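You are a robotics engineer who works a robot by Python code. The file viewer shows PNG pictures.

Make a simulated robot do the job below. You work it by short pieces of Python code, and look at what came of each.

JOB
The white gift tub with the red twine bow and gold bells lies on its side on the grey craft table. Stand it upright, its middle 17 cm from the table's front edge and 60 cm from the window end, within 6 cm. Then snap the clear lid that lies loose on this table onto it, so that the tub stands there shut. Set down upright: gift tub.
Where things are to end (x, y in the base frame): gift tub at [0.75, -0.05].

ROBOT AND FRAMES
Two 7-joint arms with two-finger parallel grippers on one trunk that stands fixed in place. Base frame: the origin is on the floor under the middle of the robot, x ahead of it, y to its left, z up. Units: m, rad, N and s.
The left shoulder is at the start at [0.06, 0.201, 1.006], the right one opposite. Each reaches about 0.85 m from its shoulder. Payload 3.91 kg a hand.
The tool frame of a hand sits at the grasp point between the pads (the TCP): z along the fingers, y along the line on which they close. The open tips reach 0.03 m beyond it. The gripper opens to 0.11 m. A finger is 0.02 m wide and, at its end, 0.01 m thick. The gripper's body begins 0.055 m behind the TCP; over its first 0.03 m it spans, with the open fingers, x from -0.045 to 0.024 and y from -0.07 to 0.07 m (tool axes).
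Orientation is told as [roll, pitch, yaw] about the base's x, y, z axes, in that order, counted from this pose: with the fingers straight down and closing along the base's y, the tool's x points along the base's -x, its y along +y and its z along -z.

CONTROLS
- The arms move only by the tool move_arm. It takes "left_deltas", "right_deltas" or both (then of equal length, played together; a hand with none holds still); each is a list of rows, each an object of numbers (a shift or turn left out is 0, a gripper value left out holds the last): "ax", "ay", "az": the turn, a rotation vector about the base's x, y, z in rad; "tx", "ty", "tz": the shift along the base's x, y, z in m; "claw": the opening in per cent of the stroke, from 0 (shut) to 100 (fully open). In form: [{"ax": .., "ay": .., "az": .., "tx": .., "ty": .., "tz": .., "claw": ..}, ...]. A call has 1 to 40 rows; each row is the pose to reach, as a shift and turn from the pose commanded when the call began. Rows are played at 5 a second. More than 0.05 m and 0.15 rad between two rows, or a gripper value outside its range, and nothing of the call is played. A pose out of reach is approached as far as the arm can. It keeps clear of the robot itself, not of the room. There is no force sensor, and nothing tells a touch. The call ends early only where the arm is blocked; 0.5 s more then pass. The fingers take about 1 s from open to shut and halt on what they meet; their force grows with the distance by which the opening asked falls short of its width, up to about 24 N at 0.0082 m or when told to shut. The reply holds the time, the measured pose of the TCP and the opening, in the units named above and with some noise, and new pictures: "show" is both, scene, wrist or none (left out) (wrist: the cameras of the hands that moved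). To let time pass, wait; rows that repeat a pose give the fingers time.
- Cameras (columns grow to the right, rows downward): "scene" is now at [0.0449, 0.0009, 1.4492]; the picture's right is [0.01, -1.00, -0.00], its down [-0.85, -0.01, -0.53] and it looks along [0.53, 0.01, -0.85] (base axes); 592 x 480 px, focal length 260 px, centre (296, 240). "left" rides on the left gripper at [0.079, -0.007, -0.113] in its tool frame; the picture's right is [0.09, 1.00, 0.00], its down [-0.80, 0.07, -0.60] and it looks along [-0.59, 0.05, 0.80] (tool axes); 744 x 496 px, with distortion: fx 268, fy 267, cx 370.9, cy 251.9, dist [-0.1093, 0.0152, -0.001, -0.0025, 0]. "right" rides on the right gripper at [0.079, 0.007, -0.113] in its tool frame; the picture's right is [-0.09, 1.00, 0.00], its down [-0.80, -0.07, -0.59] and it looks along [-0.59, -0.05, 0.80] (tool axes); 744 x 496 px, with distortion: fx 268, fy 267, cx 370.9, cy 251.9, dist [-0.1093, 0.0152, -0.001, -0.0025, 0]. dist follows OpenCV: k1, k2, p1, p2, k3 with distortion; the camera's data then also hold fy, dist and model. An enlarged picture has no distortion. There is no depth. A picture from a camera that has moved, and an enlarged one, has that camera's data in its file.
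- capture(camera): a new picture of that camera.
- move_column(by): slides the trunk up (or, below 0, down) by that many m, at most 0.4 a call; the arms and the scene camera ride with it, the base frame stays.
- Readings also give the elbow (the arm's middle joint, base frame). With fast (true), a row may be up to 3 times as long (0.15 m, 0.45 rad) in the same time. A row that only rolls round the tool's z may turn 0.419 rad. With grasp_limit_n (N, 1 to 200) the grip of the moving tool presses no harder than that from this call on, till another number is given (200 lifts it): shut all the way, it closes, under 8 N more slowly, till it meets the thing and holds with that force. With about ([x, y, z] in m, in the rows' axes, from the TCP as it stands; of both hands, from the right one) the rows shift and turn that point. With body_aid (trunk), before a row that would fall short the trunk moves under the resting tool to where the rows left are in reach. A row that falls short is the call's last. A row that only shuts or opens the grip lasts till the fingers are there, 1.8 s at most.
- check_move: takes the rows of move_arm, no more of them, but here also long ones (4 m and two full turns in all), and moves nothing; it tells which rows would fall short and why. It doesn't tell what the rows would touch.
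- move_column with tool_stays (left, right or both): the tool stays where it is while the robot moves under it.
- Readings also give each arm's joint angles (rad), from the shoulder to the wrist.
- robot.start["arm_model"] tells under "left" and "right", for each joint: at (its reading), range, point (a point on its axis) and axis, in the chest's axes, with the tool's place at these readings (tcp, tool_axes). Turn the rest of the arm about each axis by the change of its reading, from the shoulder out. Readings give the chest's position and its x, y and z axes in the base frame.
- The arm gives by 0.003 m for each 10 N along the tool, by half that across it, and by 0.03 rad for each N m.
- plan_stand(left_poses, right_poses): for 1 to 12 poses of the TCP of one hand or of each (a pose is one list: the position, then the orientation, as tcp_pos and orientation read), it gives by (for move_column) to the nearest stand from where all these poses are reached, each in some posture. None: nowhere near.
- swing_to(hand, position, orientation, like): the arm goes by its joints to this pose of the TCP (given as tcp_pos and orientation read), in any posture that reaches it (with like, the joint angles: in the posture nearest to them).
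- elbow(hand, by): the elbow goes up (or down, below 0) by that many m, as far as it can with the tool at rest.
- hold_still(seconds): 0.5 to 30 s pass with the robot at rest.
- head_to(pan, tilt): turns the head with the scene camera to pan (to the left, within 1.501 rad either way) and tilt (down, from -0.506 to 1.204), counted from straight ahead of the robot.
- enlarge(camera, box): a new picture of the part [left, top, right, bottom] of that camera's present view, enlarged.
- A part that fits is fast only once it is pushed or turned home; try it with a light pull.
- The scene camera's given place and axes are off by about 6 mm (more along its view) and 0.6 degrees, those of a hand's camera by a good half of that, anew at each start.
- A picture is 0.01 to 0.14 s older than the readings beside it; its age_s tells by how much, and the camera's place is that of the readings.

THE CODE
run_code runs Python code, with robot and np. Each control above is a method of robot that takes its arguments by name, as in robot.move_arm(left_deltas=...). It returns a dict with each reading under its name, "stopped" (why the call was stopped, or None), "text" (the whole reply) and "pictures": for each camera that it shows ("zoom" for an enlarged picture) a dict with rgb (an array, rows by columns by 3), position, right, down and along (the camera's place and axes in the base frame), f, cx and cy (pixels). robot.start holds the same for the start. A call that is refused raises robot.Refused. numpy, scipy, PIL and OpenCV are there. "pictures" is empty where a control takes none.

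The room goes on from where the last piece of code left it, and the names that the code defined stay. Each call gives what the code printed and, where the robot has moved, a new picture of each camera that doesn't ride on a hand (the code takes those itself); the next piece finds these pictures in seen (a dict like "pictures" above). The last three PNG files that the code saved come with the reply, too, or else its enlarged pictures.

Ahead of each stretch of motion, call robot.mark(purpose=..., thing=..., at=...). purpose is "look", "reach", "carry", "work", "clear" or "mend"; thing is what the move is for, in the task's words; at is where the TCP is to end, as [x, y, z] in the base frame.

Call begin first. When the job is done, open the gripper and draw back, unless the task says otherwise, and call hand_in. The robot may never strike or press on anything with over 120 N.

Request:
begin()

```text
The code runs in /workdir/runs/start0.
t: 0.0
left_tcp_pos: [0.4911, 0.1969, 1.0717]
left_orientation: [0.0, 0.002, -0.002]
left_finger_gap: 0.11
left_joint angles: [-0.223, 0.401, 0.0, 1.351, -0.342, 1.475, 0.271]
left_elbow: [0.1876, 0.2815, 1.3078]
right_tcp_pos: [0.488, -0.2347, 1.0243]
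right_orientation: [-0.002, 0.003, -0.001]
right_finger_gap: 0.1098
right_joint angles: [-0.213, 0.396, -0.145, 1.471, -0.302, 1.316, 0.161]
right_elbow: [0.1905, -0.2788, 1.3094]
trunk travel left (down, up): [-0.45, 0.14]
chest position: [0.0021, -0.0008, 1.0054]
chest axes: [[1.0, 0.0, -0.002], [0.0, 1.0, 0.0001], [0.002, -0.0001, 1.0]]
head pan, tilt: [0.014, 1.012]
at 0 s; pictures: scene
```

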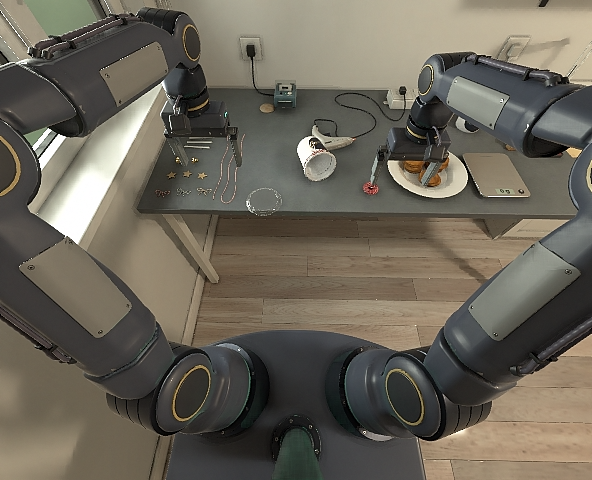

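```python
import json
print({k:(v if k not in('pictures',) else None) for k,v in robot.start.items()})
sc=robot.start['pictures']['scene']
print({k:v for k,v in sc.items() if k!='rgb'})
z1=robot.enlarge(camera='scene',box=[270,110,370,200])
z2=robot.enlarge(camera='scene',box=[220,165,310,235])
z3=robot.enlarge(camera='scene',box=[120,70,420,260])
for z in (z1,z2,z3):
    print({k:(v if k!='rgb' else v.shape) for k,v in z['pictures']['zoom'].items()})
```

```text
{'stopped': None, 'text': 't: 0.0\nleft_tcp_pos: [0.4911, 0.1969, 1.0717]\nleft_orientation: [0.0, 0.002, -0.002]\nleft_finger_gap: 0.11\nleft_joint angles: [-0.223, 0.401, 0.0, 1.351, -0.342, 1.475, 0.271]\nleft_elbow: [0.1876, 0.2815, 1.3078]\nright_tcp_pos: [0.488, -0.2347, 1.0243]\nright_orientation: [-0.002, 0.003, -0.001]\nright_finger_gap: 0.1098\nright_joint angles: [-0.213, 0.396, -0.145, 1.471, -0.302, 1.316, 0.161]\nright_elbow: [0.1905, -0.2788, 1.3094]\ntrunk travel left (down, up): [-0.45, 0.14]\nchest position: [0.0021, -0.0008, 1.0054]\nchest axes: [[1.0, 0.0, -0.002], [0.0, 1.0, 0.0001], [0.002, -0.0001, 1.0]]\nhead pan, tilt: [0.014, 1.012]', 't': 0.0, 'left_tcp_pos': [0.4911, 0.1969, 1.0717], 'left_orientation': [0.0, 0.002, -0.002], 'left_finger_gap': 0.11, 'left_joint angles': [-0.223, 0.401, 0.0, 1.351, -0.342, 1.475, 0.271], 'left_elbow': [0.1876, 0.2815, 1.3078], 'right_tcp_pos': [0.488, -0.2347, 1.0243], 'right_orientation': [-0.002, 0.003, -0.001], 'right_finger_gap': 0.1098, 'right_joint angles': [-0.213, 0.396, -0.145, 1.471, -0.302, 1.316, 0.161], 'right_elbow': [0.1905, -0.2788, 1.3094], 'trunk travel left (down, up)': [-0.45, 0.14], 'chest position': [0.0021, -0.0008, 1.0054], 'chest axes': [[1.0, 0.0, -0.002], [0.0, 1.0, 0.0001], [0.002, -0.0001, 1.0]], 'head pan, tilt': [0.014,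 1.012], 'pictures': None, 'arm_model': {'left': {'at': [-0.2234, 0.40212, -0.00017, 1.35088, -0.34278, 1.47411, 0.27122], 'range': [[-2.25147, 2.25147], [-1.46608, 2.05949], [-2.56563, 2.56563], [0.03491, 2.6529], [-2.86234, 2.86234], [-2.00713, 2.00713], [-3.00197, 3.00197]], 'point': [[0.0583, 0.1463, -0.1509], [0.058, 0.2015, 0.0003], [0.0966, 0.2252, 0.0911], [0.1865, 0.2806, 0.3028], [0.2822, 0.254, 0.2934], [0.4857, 0.1974, 0.2735], [0.486, 0.1974, 0.2035]], 'axis': [[-0.0018, 0.343, 0.9394], [0.2222, 0.916, -0.334], [-0.38, -0.2341, -0.8949], [0.222, 0.9161, -0.334], [-0.9592, 0.2667, 0.0938], [0.2679, 0.9634, 0.0008], [-0.003, 0.0, 1.0]], 'slides': [False, False, False, False, False, False, False], 'tcp': [0.4864, 0.1974, 0.0685], 'tool_axes': [[-1.0, 0.0001, -0.003], [0.0001, 1.0, 0.0], [0.003, 0.0, -1.0]]}, 'right': {'at': [-0.2131, 0.39671, -0.14556, 1.47114, -0.30264, 1.31615, 0.16022], 'range': [[-2.25147, 2.25147], [-1.46608, 2.05949], [-2.56563, 2.56563], [0.03491, 2.6529], [-2.86234, 2.86234], [-2.00713, 2.00713], [-3.00197, 3.00197]], 'point': [[0.0583, -0.1462, -0.1508], [0.058, -0.2013, 0.0004], [0.0962, -0.2256, 0.0911], [0.1851, -0.2823, 0.3029], [0.2805, -0.2669, 0.2781], [0.4834, -0.2341, 0.2252], [0.4836, -0.2341, 0.1552]], 'axis': [[0.0018, 0.3428, -0.9394], [-0.2121, 0.9182, 0.3347], [0.3759, -0.2395, 0.8952], [-0.079, 0.9542, 0.2885], [0.9561, 0.1545, -0.2491], [-0.1596, 0.9872, -0.0003], [0.0029, 0.0002, -1.0]], 'slides': [False, False, False, False, False, False, False], 'tcp': [0.484, -0.2341, 0.0202], 'tool_axes': [[-1.0, 0.0001, -0.0029], [0.0001, 1.0, 0.0002], [0.0029, 0.0002, -1.0]]}}}
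{'position': array([4.4900e-02, 9.0000e-04, 1.4492e+00]), 'right': array([ 1.310e-02, -9.999e-01, -1.000e-04]), 'down': array([-0.849 , -0.0111, -0.5283]), 'along': array([ 0.5283,  0.007 , -0.849 ]), 'f': 259.6, 'cx': 296.0, 'cy': 240.0, 'age_s': 0.069}
{'position': array([4.4900e-02, 9.0000e-04, 1.4492e+00]), 'right': array([ 1.310e-02, -9.999e-01, -1.000e-04]), 'down': array([-0.849 , -0.0111, -0.5283]), 'along': array([ 0.5283,  0.007 , -0.849 ]), 'f': 1384.3, 'cx': 168.0, 'cy': 693.3, 'age_s': 0.069, 'rgb': (480, 592, 3)}
{'position': array([4.4900e-02, 9.0000e-04, 1.4492e+00]), 'right': array([ 1.310e-02, -9.999e-01, -1.000e-04]), 'down': array([-0.849 , -0.0111, -0.5283]), 'along': array([ 0.5283,  0.007 , -0.849 ]), 'f': 1707.3, 'cx': 499.9, 'cy': 503.1, 'age_s': 0.069, 'rgb': (480, 592, 3)}
{'position': array([4.4900e-02, 9.0000e-04, 1.4492e+00]), 'right': array([ 1.310e-02, -9.999e-01, -1.000e-04]), 'down': array([-0.849 , -0.0111, -0.5283]), 'along': array([ 0.5283,  0.007 , -0.849 ]), 'f': 512.2, 'cx': 347.3, 'cy': 388.0, 'age_s': 0.069, 'rgb': (480, 592, 3)}
at 0 s; pictures: 002_zoom.png, 003_zoom.png, 004_zoom.png
```

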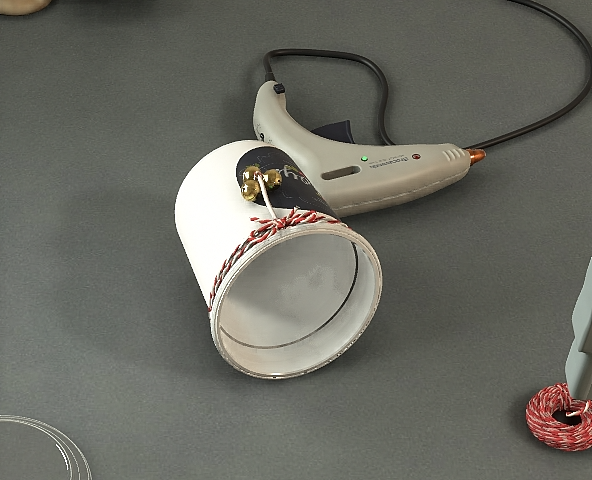

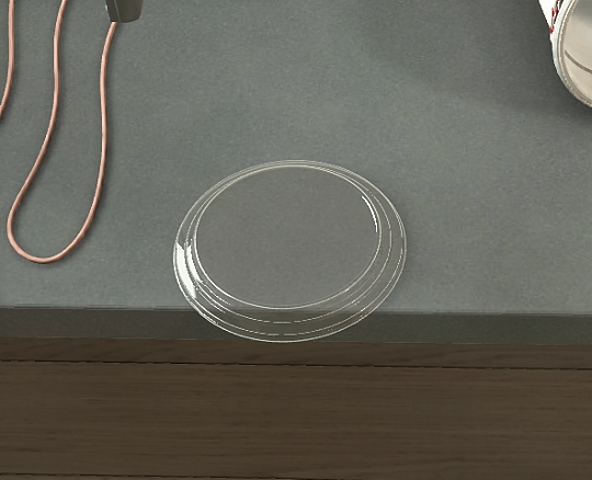

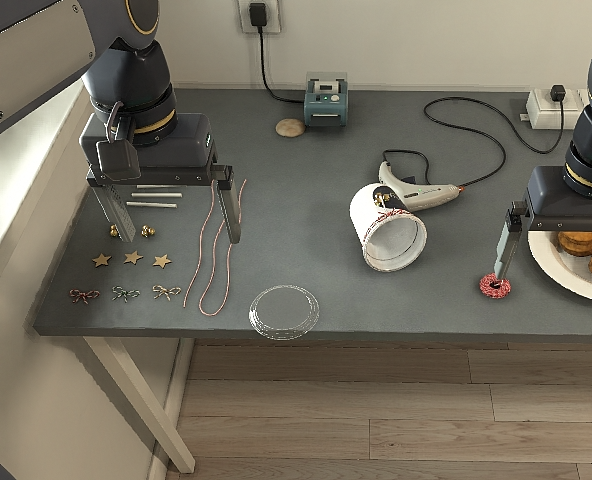

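```python
from PIL import Image
import cv2
L0=robot.capture(camera='left')['pictures']['left']
R0=robot.capture(camera='right')['pictures']['right']
for p in (L0,R0): print({k:(v if k!='rgb' else v.shape) for k,v in p.items()})
Image.fromarray(L0['rgb']).resize((1488,992),Image.LANCZOS).save('L0.png');Image.fromarray(R0['rgb']).resize((1488,992),Image.LANCZOS).save('R0.png')
Z1=z1['pictures']['zoom'];Z2=z2['pictures']['zoom'];Z3=z3['pictures']['zoom']
def ray(p,u,v):
    if 'dist' in p and p['dist'] is not None:
        K=np.array([[p['f'],0,p['cx']],[0,p.get('fy',p['f']),p['cy']],[0,0,1]])
        x,y=cv2.undistortPointsIter(np.array([[[u,v]]],float),K,np.array(p['dist'],float),None,None,(3,100,1e-9))[0,0]
    else:
        x=(u-p['cx'])/p['f'];y=(v-p['cy'])/p['f']
    d=np.array(p['along'])+x*np.array(p['right'])+y*np.array(p['down'])
    return np.array(p['position']),d/np.linalg.norm(d)
def onz(p,u,v,z):
    o,d=ray(p,u,v);return o+d*(z-o[2])/d[2]
def proj(p,X):
    X=np.atleast_2d(X)-np.array(p['position'])
    c=np.stack([X@p['right'],X@p['down'],X@p['along']],1)
    if 'dist' in p and p['dist'] is not None:
        K=np.array([[p['f'],0,p['cx']],[0,p.get('fy',p['f']),p['cy']],[0,0,1]])
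        return cv2.projectPoints(c,np.zeros(3),np.zeros(3),K,np.array(p['dist'],float))[0][:,0]
    return np.stack([p['cx']+p['f']*c[:,0]/c[:,2],p['cy']+p['f']*c[:,1]/c[:,2]],1)
def tri(*obs):
    A=np.zeros((3,3));b=np.zeros(3);rs=[]
    for p,u,v in obs:
        o,d=ray(p,u,v);M=np.eye(3)-np.outer(d,d);A+=M;b+=M@o;rs.append((o,M))
    X=np.linalg.solve(A,b);return X,[np.linalg.norm(M@(X-o)) for o,M in rs]
for z in (0.70,0.72,0.74,0.75,0.76,0.78,0.8):
    print(z,onz(Z3,35,327,z),onz(Z3,500,332,z),onz(Z3,290,89,z))
```

```text
{'position': array([0.4122, 0.1913, 1.1854]), 'right': array([-8.960e-02,  9.959e-01,  1.000e-04]), 'down': array([0.8018, 0.0721, 0.5932]), 'along': array([ 0.5907,  0.0532, -0.8051]), 'f': 268.0, 'cx': 370.9, 'cy': 251.9, 'fy': 267.0, 'dist': array([-0.1093,  0.0152, -0.001 , -0.0025,  0.    ]), 'model': 'radial', 'age_s': 0.075, 'rgb': (496, 744, 3)}
{'position': array([ 0.4105, -0.2283,  1.1364]), 'right': array([8.860e-02, 9.961e-01, 7.000e-04]), 'down': array([ 0.8022, -0.0717,  0.5927]), 'along': array([ 0.5905, -0.0519, -0.8053]), 'f': 268.0, 'cx': 370.9, 'cy': 251.9, 'fy': 267.0, 'dist': array([-0.1093,  0.0152, -0.001 , -0.0025,  0.    ]), 'model': 'radial', 'age_s': 0.066, 'rgb': (496, 744, 3)}
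0.7 [0.6372126  0.58993395 0.7       ] [ 0.63669756 -0.27357011  0.7       ] [1.46189679 0.17460618 0.7       ]
0.72 [0.62140073 0.57420961 0.72      ] [ 0.62089944 -0.26624309  0.72      ] [1.42406986 0.16996907 0.72      ]
0.74 [0.60558886 0.55848526 0.74      ] [ 0.60510132 -0.25891607  0.74      ] [1.38624293 0.16533196 0.74      ]
0.75 [0.59768293 0.55062309 0.75      ] [ 0.59720226 -0.25525256  0.75      ] [1.36732947 0.1630134  0.75      ]
0.76 [0.58977699 0.54276092 0.76      ] [ 0.5893032  -0.25158905  0.76      ] [1.348416   0.16069485 0.76      ]
0.78 [0.57396513 0.52703657 0.78      ] [ 0.57350508 -0.24426203  0.78      ] [1.31058907 0.15605774 0.78      ]
0.8 [0.55815326 0.51131223 0.8       ] [ 0.55770697 -0.23693502  0.8       ] [1.27276214 0.15142063 0.8       ]
at 0 s; pictures: L0.png, R0.png
```

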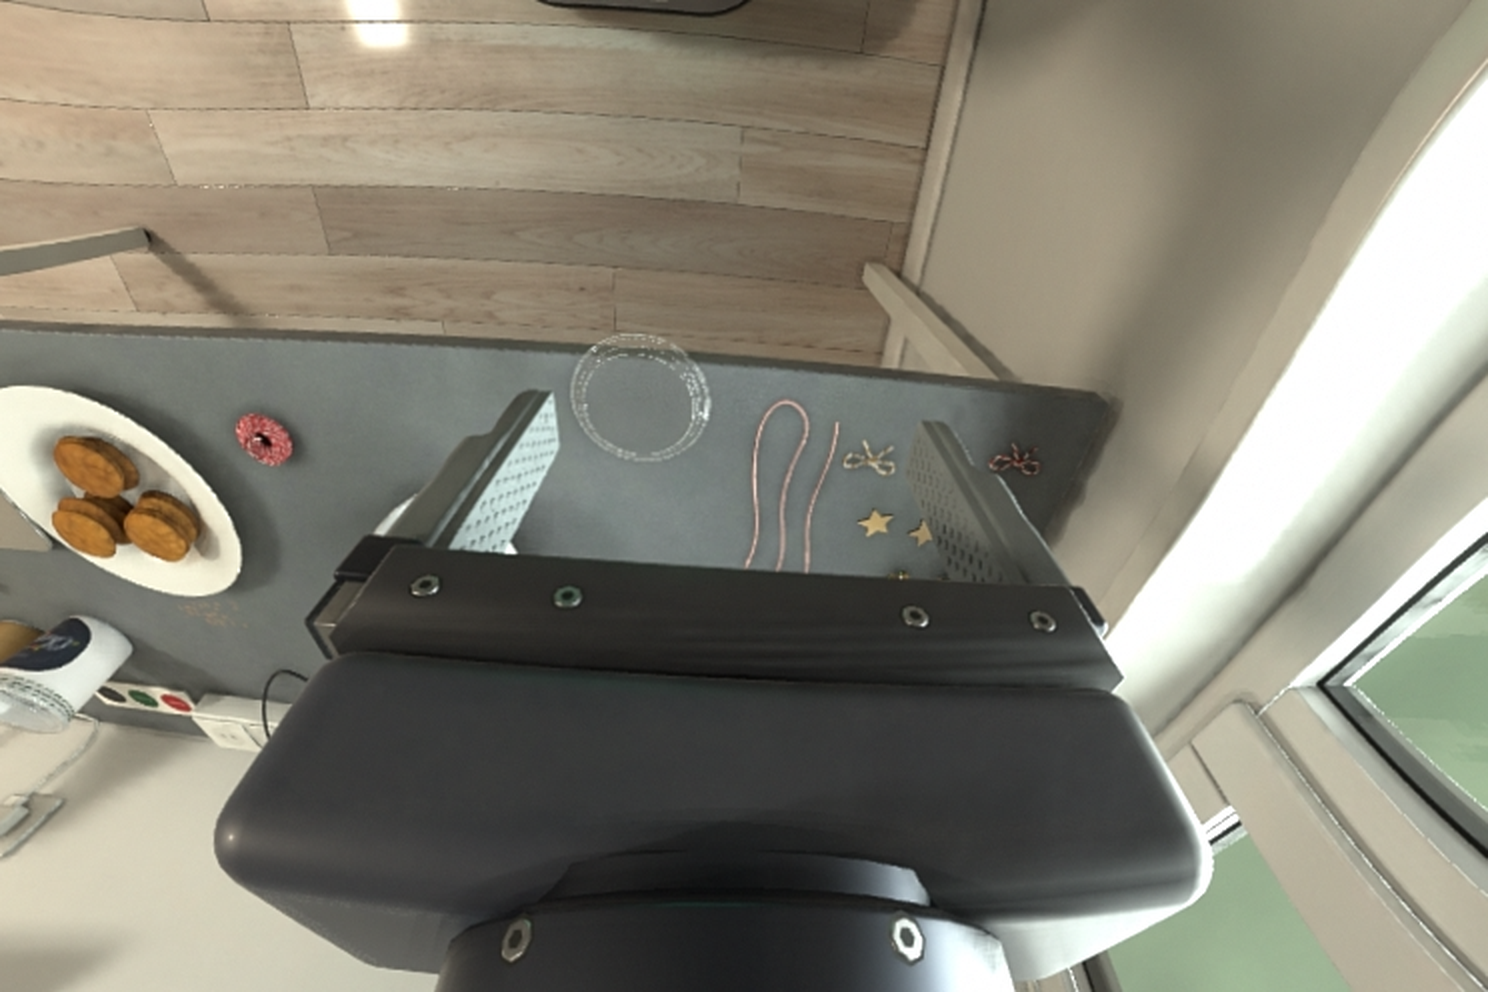

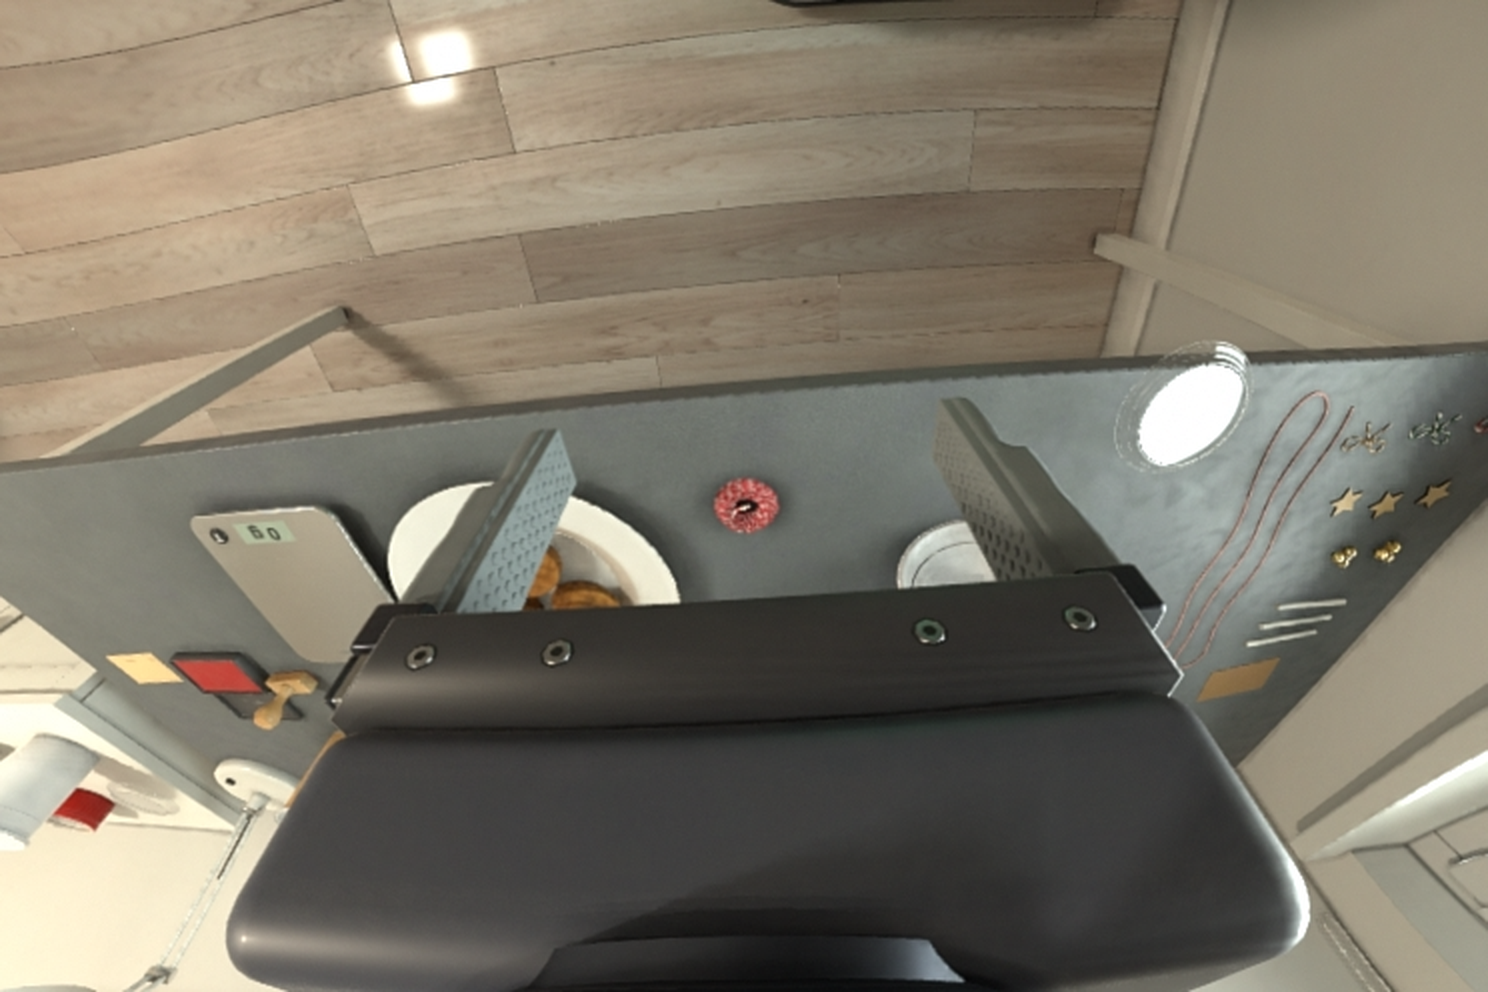

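```python
def zoom(cam,box,name=None):
    p=robot.enlarge(camera=cam,box=box)['pictures']['zoom']
    if name: Image.fromarray(p['rgb']).save(name)
    return p
ZL1=zoom('left',[270,150,380,245],'a.png')
ZR1=zoom('right',[540,155,650,250],'b.png')
ZS1=zoom('scene',[140,140,240,220],'c.png')
for p in (ZL1,ZR1,ZS1): print({k:(v if k!='rgb' else v.shape) for k,v in p.items()})
```

```text
{'position': array([0.4122, 0.1913, 1.1854]), 'right': array([-8.960e-02,  9.959e-01,  1.000e-04]), 'down': array([0.8018, 0.0721, 0.5932]), 'along': array([ 0.5907,  0.0532, -0.8051]), 'f': 1363.6, 'cx': 611.9, 'cy': 535.3, 'age_s': 0.075, 'rgb': (500, 744, 3)}
{'position': array([ 0.4105, -0.2283,  1.1364]), 'right': array([8.860e-02, 9.961e-01, 7.000e-04]), 'down': array([ 0.8022, -0.0717,  0.5927]), 'along': array([ 0.5905, -0.0519, -0.8053]), 'f': 1201.3, 'cx': -762.2, 'cy': 508.0, 'age_s': 0.066, 'rgb': (500, 744, 3)}
{'position': array([4.4900e-02, 9.0000e-04, 1.4492e+00]), 'right': array([ 1.310e-02, -9.999e-01, -1.000e-04]), 'down': array([-0.849 , -0.0111, -0.5283]), 'along': array([ 0.5283,  0.007 , -0.849 ]), 'f': 1536.6, 'cx': 923.5, 'cy': 595.2, 'age_s': 0.069, 'rgb': (480, 592, 3)}
at 0 s; pictures: a.png, b.png, c.png
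```

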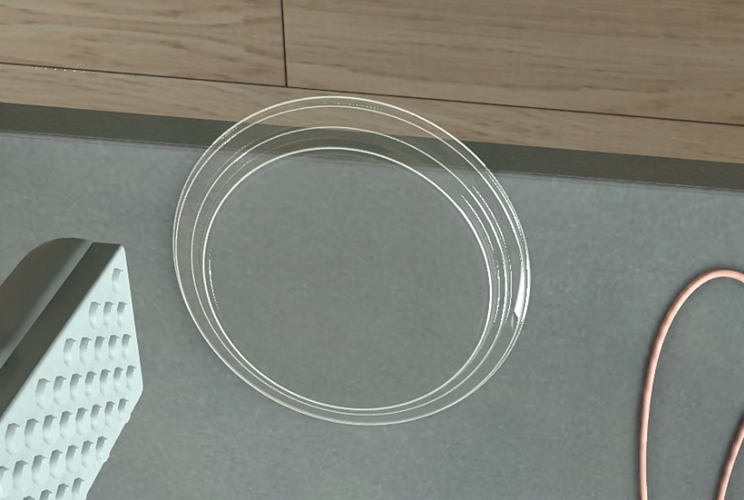

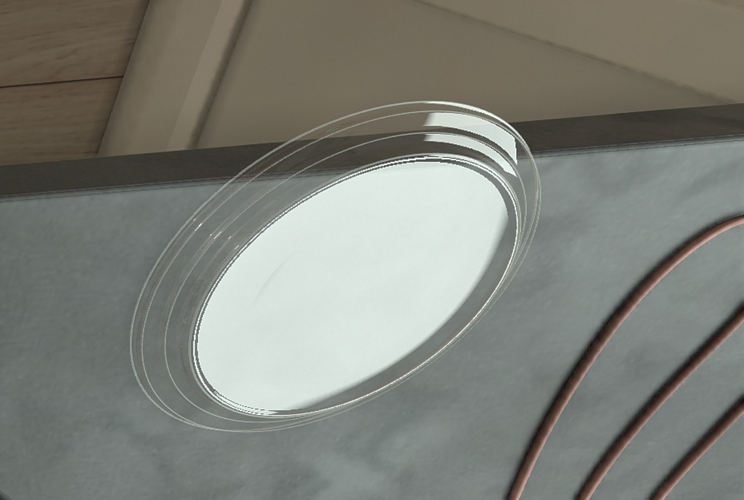

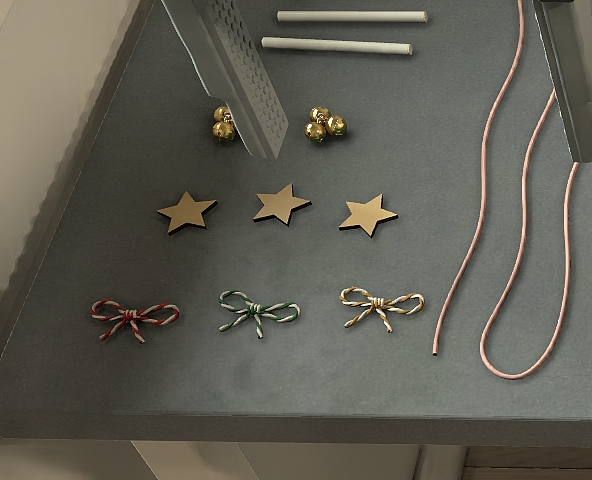

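```python
ZL2=zoom('left',[360,180,560,310],'a2.png')
ZR2=zoom('right',[620,170,744,330],'b2.png')
ZR3=zoom('right',[430,230,530,310],'c2.png')
```

```text
at 0 s; pictures: a2.png, b2.png, c2.png
```

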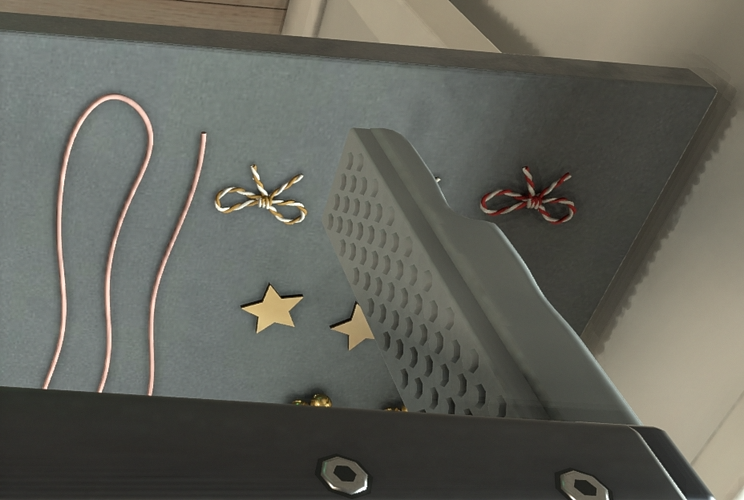

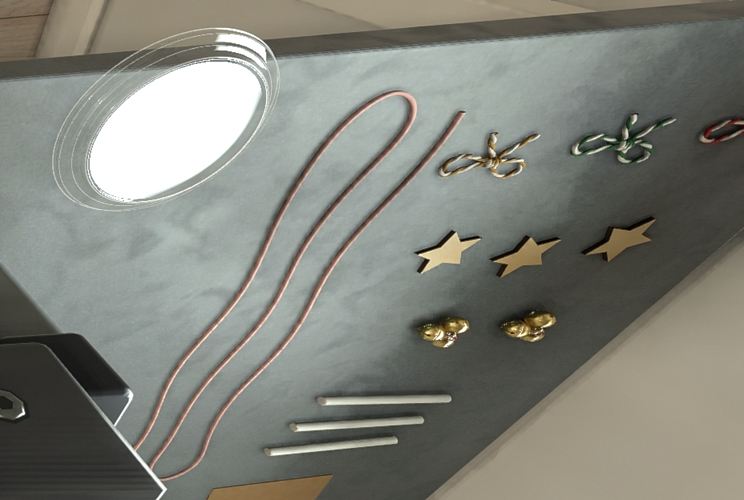

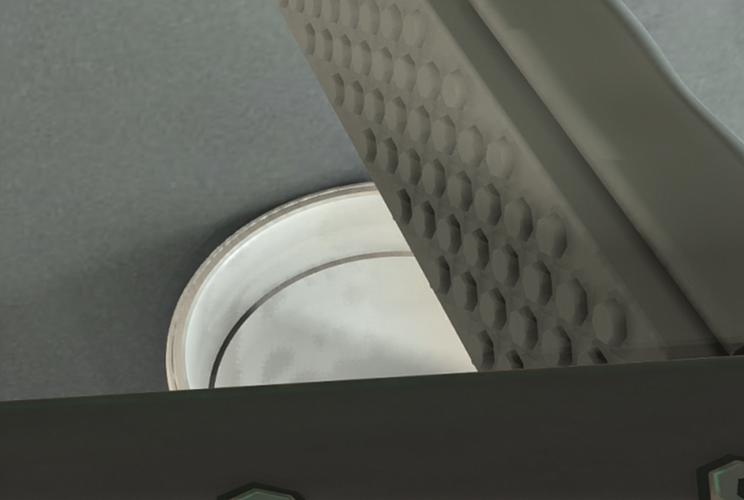

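```python
F={'star1':[(ZS1,368,214),(ZL2,272,309),(ZR2,449,251)],
'star2':[(ZS1,282,204),(ZR2,526,256)],
'star3':[(ZS1,187,211),(ZR2,622,239)],
'cordend':[(ZS1,435,354),(ZL2,204,134),(ZR2,463,113)],
'bowY':[(ZS1,377,302),(ZL2,264,202),(ZR2,493,163)],
'bowR':[(ZS1,131,316),(ZL2,533,202)],
'bowG':[(ZS1,255,309),(ZR2,624,146)],
}
for k,o in F.items():
    print(k,tri(*o))
    if len(o)==3: print('   LR',tri(*o[1:]),' SL',tri(*o[:2]),' SR',tri(o[0],o[2]))
print(tri((R0,746/2,505/2),(L0,264/2,440/2),(Z3,494,285)))
```

```text
star1 (array([0.72965991, 0.35062311, 0.77389285]), [np.float64(0.004523374543443826), np.float64(0.003930154939359614), np.float64(0.001330229221951716)])
   LR (array([0.73055407, 0.35430243, 0.76948895]), [np.float64(0.0011553737791824162), np.float64(0.0011553737791824303)])  SL (array([0.70615123, 0.3387869 , 0.80134304]), [np.float64(0.0031555447098846694), np.float64(0.003155544709884778)])  SR (array([0.72945704, 0.34766674, 0.77629134]), [np.float64(0.0025375903413993282), np.float64(0.0025375903413992)])
star2 (array([0.73809713, 0.40233239, 0.77614929]), [np.float64(0.0020574118940275008), np.float64(0.0020574118940277493)])
star3 (array([0.73108622, 0.45901904, 0.77497448]), [np.float64(0.00311525675644733), np.float64(0.0031152567564471535)])
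cordend (array([0.62409887, 0.29140274, 0.77083844]), [np.float64(0.002876965557223576), np.float64(0.002927516250008035), np.float64(0.0006425718102846194)])
   LR (array([0.62445143, 0.2941506 , 0.76774344]), [np.float64(0.0009443182823394834), np.float64(0.0009443182823394032)])  SL (array([0.6190117 , 0.28906061, 0.77879717]), [np.float64(0.0026173911786244153), np.float64(0.002617391178624312)])  SR (array([0.62379232, 0.28869113, 0.77291334]), [np.float64(0.0011511804929349367), np.float64(0.001151180492934812)])
bowY (array([0.65965292, 0.33022132, 0.77374686]), [np.float64(0.0032931884249098016), np.float64(0.003131434851243914), np.float64(0.001041801409392055)])
   LR (array([0.65992177, 0.3326669 , 0.77036527]), [np.float64(0.0012140728318924049), np.float64(0.001214072831892187)])  SL (array([0.64647929, 0.32326436, 0.79195956]), [np.float64(0.002077292007851099), np.float64(0.002077292007851223)])  SR (array([0.66036996, 0.32870018, 0.77495796]), [np.float64(0.001814858839269038), np.float64(0.0018148588392690717)])
bowR (array([0.6322822 , 0.4567502 , 0.79464515]), [np.float64(0.00023901350660421845), np.float64(0.000239013506603998)])
bowG (array([0.65471225, 0.39915213, 0.77472058]), [np.float64(0.0014389857180977228), np.float64(0.0014389857180977979)])
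(array([ 0.68551595, -0.24998098,  0.76719513]), [np.float64(0.0025197917325426493), np.float64(0.0019649533796734443), np.float64(0.004280919882649068)])
at 0 s; pictures: none, as the robot has not moved
```

```python
def up(p,name,s=2,box=None):
    im=Image.fromarray(p['rgb'])
    if box: im=im.crop(box)
    im.resize((im.width*s,im.height*s),Image.LANCZOS).save(name)
ZS2=zoom('scene',[240,181,290,222])
ZT=zoom('scene',[288,130,348,186])
ZL3=zoom('left',[282,163,360,234])
up(ZS2,'a.png');up(ZT,'b.png');up(ZL3,'c.png')
for p in (ZS2,ZT,ZL3): print({k:(v if k!='rgb' else v.shape) for k,v in p.items() if k in('f','cx','cy','rgb')})
```

```text
{'f': 3038.7, 'cx': 658.9, 'cy': 690.7, 'rgb': (480, 592, 3)}
{'f': 2224.8, 'cx': 107.4, 'cy': 942.9, 'rgb': (480, 592, 3)}
{'f': 1831.5, 'cx': 719.1, 'cy': 623.3, 'rgb': (500, 744, 3)}
at 0 s; pictures: a.png, b.png, c.png
```

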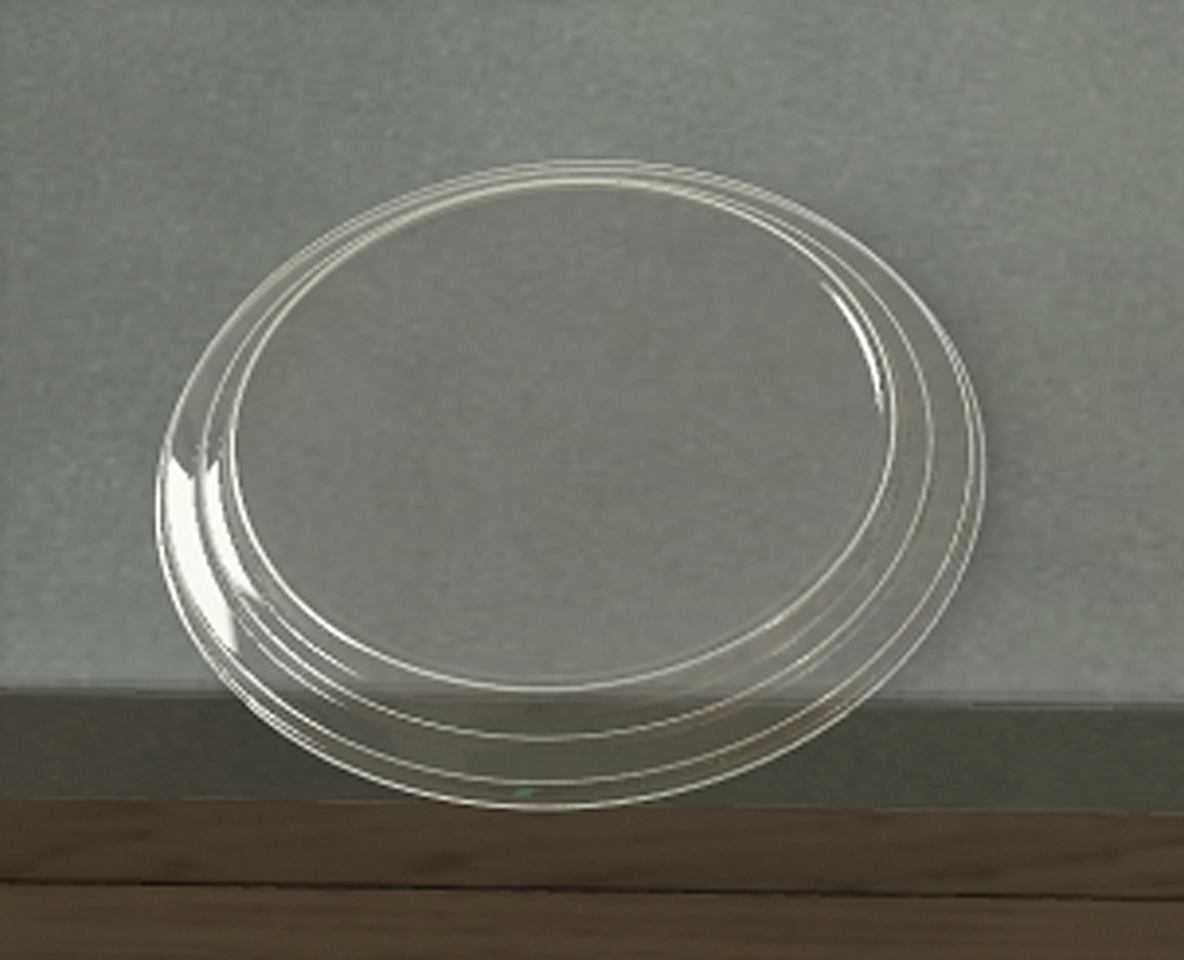

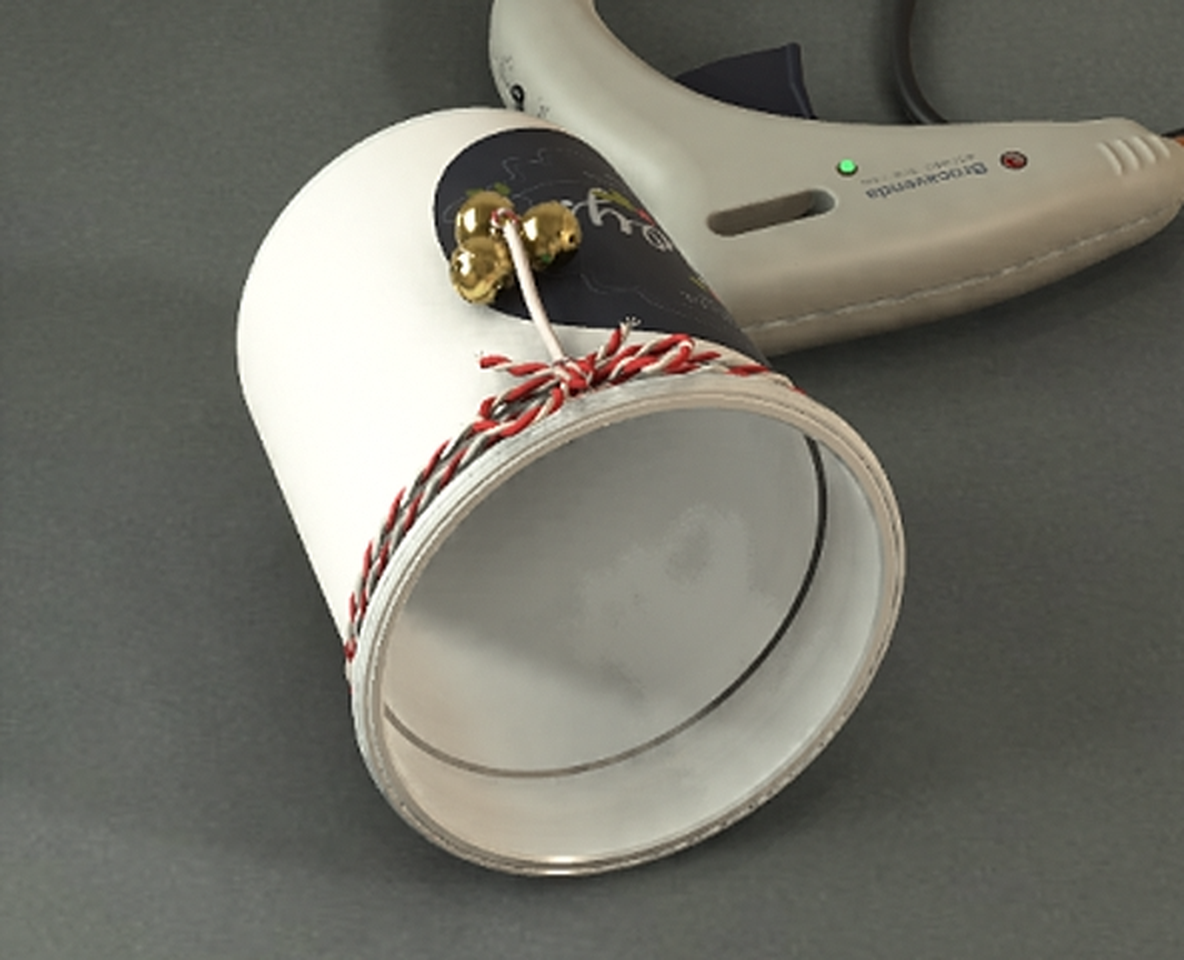

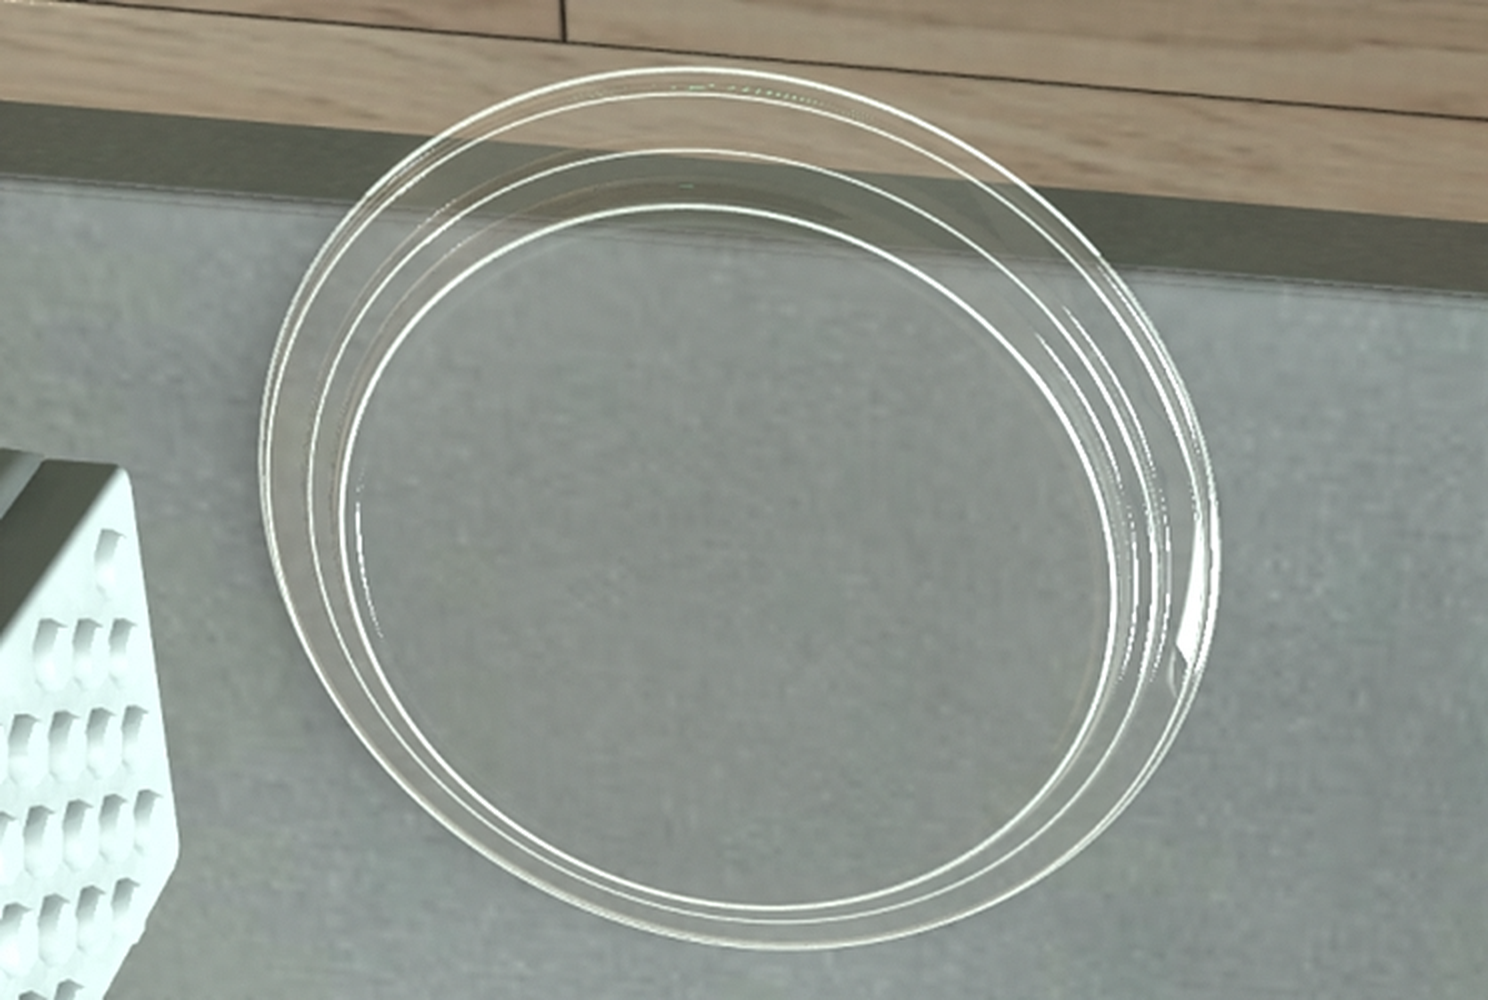

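```python
from scipy.optimize import least_squares, minimize
from scipy import ndimage as ndi
def circ(c,r,n=(0,0,1),N=360):
    n=np.array(n,float);n/=np.linalg.norm(n)
    a=np.cross(n,[1,0,0] if abs(n[0])<.8 else [0,0,1]);a/=np.linalg.norm(a);b=np.cross(n,a)
    t=np.linspace(0,2*np.pi,N,endpoint=False)
    return np.array(c)+r*(np.outer(np.cos(t),a)+np.outer(np.sin(t),b))
def cres(p,pts,c,r,n=(0,0,1)):
    # signed px distance of pts to projected circle
    P=proj(p,circ(c,r,n,720));out=[]
    for q in pts:
        i=np.argmin(((P-q)**2).sum(1));t=P[(i+1)%720]-P[i-1];t/=np.linalg.norm(t)
        d=q-P[i];out.append(d[0]*t[1]-d[1]*t[0])
    return np.array(out)
h=lambda l:(np.array(l,float)+0.5)/2-0.5
obs={
'A':[(ZS2,h([(157,510),(985,480),(550,808),(600,160)])),(ZL3,h([(260,460),(1219,550),(700,68),(790,948)])),(ZR1,np.array([(130,345),(541,190),(420,101),(235,431)],float))],
'B':[(ZS2,h([(167,500),(973,470),(550,782)])),(ZL3,h([(270,460),(700,94),(1207,550)])),(ZR1,np.array([(141,350),(420,111)],float))],
'C':[(ZS2,h([(203,470),(932,445),(550,739)])),(ZL3,h([(309,490),(690,150),(1154,570),(780,921)])),(ZR1,np.array([(164,350),(420,131)],float))],
'D':[(ZS2,h([(233,450),(894,410),(550,690),(590,182)])),(ZL3,h([(342,510),(690,206),(1114,590),(780,908)])),(ZR1,np.array([(193,350),(425,157),(521,220),(268,414)],float))]}
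def shift(p,d):
    q=dict(p);q['position']=np.array(p['position'])+d;return q
def f(x):
    r=[]
    sh={id(ZS2):x[10:13],id(ZL3):x[13:16],id(ZR1):x[16:19]}
    for i,k in enumerate('ABCD'):
        for p,pts in obs[k]:
            r+=list(cres(shift(p,sh[id(p)]),pts,[x[0],x[1],x[2+2*i]],x[3+2*i]))
    r+=list(x[10:13]/0.010)+list(x[13:19]/0.004)
    return np.array(r)
s=least_squares(f,[0.62,0.12,0.77,0.055,0.772,0.054,0.776,0.05,0.78,0.045]+[0]*9,x_scale=0.001,diff_step=None)
print(s.x.round(4),np.abs(s.fun).max())
```

```text
[ 6.218e-01  1.216e-01  7.624e-01  6.040e-02  7.650e-01  5.840e-02
  7.676e-01  5.270e-02  7.728e-01  4.740e-02 -7.000e-04  4.600e-03
 -6.100e-03 -9.000e-04 -2.000e-04  3.500e-03  1.000e-03 -5.000e-04
 -2.500e-03] 2.803791334540723
at 0 s; pictures: none, as the robot has not moved
```

```python
rim_out=h([(560,876),(905,560),(700,838),(830,738),(880,650),(880,465),(820,410),(450,845),(385,785)])
rim_in=h([(383,690),(560,857),(882,560),(700,408),(600,428),(500,495),(420,590),(800,430),(860,490),(820,715),(700,818),(430,805)])
base=h([(237,340),(470,108),(300,192),(255,255),(380,130),(530,114)])
ring=h([(520,774),(824,510),(700,719),(790,620),(420,742),(810,440)])
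rim_outR=np.array([(166,360),(200,265),(280,205),(360,183)],float)
ZT0=0.767
def tubm(x):
    cx,cy,cz,yaw,tilt,R,Ri,H,Rb,dr,Rr=x[:11]
    a=np.array([np.cos(yaw)*np.cos(tilt),np.sin(yaw)*np.cos(tilt),-np.sin(tilt)]) # rim -> base
    return np.array([cx,cy,cz]),a
def f(x):
    c,a=tubm(x);cx,cy,cz,yaw,tilt,R,Ri,H,Rb,dr,Rr=x[:11]
    S=shift(ZT,s.x[10:13]*0.7)
    r=list(cres(S,rim_out,c+a*0.002,R,a))+list(cres(S,rim_in,c,Ri,a))+list(cres(S,base,c+a*H,Rb,a))+list(cres(S,ring,c+a*dr,Rr,a))
    r+=list(0.1*cres(ZR3,rim_outR,c+a*.002,R,a))
    r+=[(cz-R*np.cos(tilt)-ZT0)/0.001,((c+a*H)[2]-Rb*np.cos(tilt)-ZT0)/0.001]
    return np.array(r)
st=least_squares(f,[0.72,-0.06,0.825,0.4,0.08,0.057,0.052,0.12,0.045,0.03,0.05],x_scale=0.001)
print(st.x.round(4),st.fun.round(1))
c,a=tubm(st.x);print(c,a,c+a*st.x[7])
im=cv2.resize(ZT['rgb'],None,fx=2,fy=2,interpolation=cv2.INTER_CUBIC)
S=shift(ZT,s.x[10:13]*0.7)
for cc,r in((c,st.x[5]),(c,st.x[6]),(c+a*st.x[7],st.x[8]),(c+a*st.x[9],st.x[10])):
    for q in proj(S,circ(cc,r,a,120)): cv2.circle(im,(int(q[0]*2+.5),int(q[1]*2+.5)),1,(0,0,255),-1)
Image.fromarray(im).save('a.png')
```

```text
[ 0.7232 -0.0708  0.824   0.3132  0.0996  0.0574  0.0519  0.1235  0.0449
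  0.0239  0.0493] [ 2.2  1.4  1.2  1.5 -0.7  0.2 -1.8 -1.5 -1.2  3.   0.4  0.8  0.9  1.2
 -2.1 -1.1  0.6 -0.4 -3.  -1.7  0.  -0.2 -0.4 -0.6  0.6  0.4  0.1 -0.7
  0.1  0.6 -0.1  0.1  0.   0.1  0.2  0.3  0.2 -0.1  0. ]
[ 0.72324581 -0.07075866  0.82398547] [ 0.94663021  0.30659436 -0.09945422] [ 0.84011341 -0.03290761  0.81170721]
at 0 s; pictures: a.png
```

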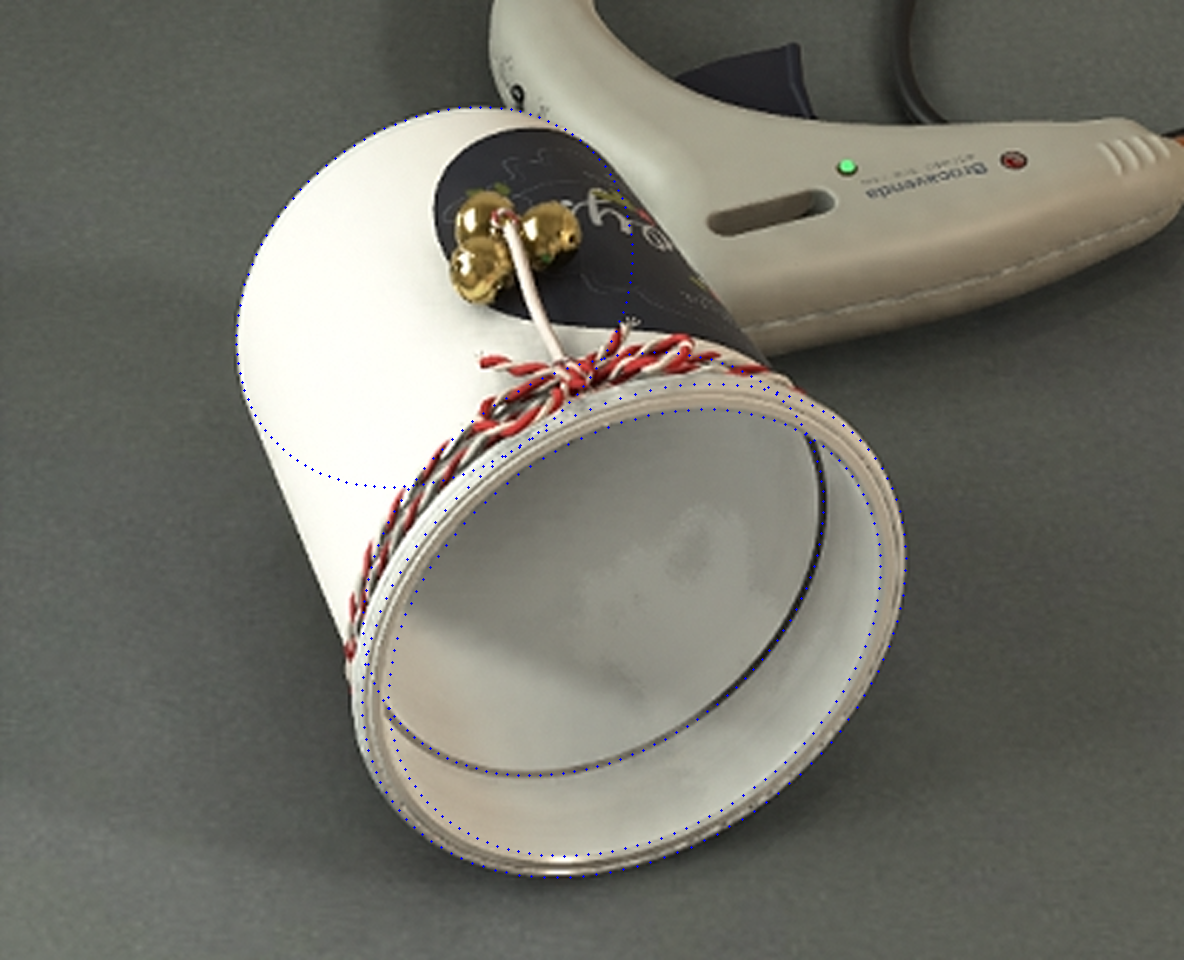

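```python
def avgzoom(cam,box,n=6):
    ps=[robot.enlarge(camera=cam,box=box)['pictures']['zoom'] for _ in range(n)]
    p=dict(ps[-1]);p['rgb']=np.mean([q['rgb'].astype(float) for q in ps],0).round().astype(np.uint8);return p
ZL4=avgzoom('left',[262,158,386,241]);print(ZL4['f'])
ZR4=avgzoom('right',[548,163,634,243]);print(ZR4['f'])
def enh(p,name,box,s=4,lo=None,hi=None):
    im=p['rgb'][box[1]:box[3],box[0]:box[2]].astype(float)
    im=cv2.resize(im,None,fx=s,fy=s,interpolation=cv2.INTER_CUBIC)
    lo=np.percentile(im,1) if lo is None else lo;hi=np.percentile(im,97) if hi is None else hi
    Image.fromarray(np.clip((im-lo)/(hi-lo)*255,0,255).astype(np.uint8)).save(name)
enh(ZL4,'a.png',(140,50,590,460),3)
enh(ZR4,'b.png',(90,40,660,470),2,40,220)
```

```text
1557.6
1443.7
at 0 s; pictures: a.png, b.png
```

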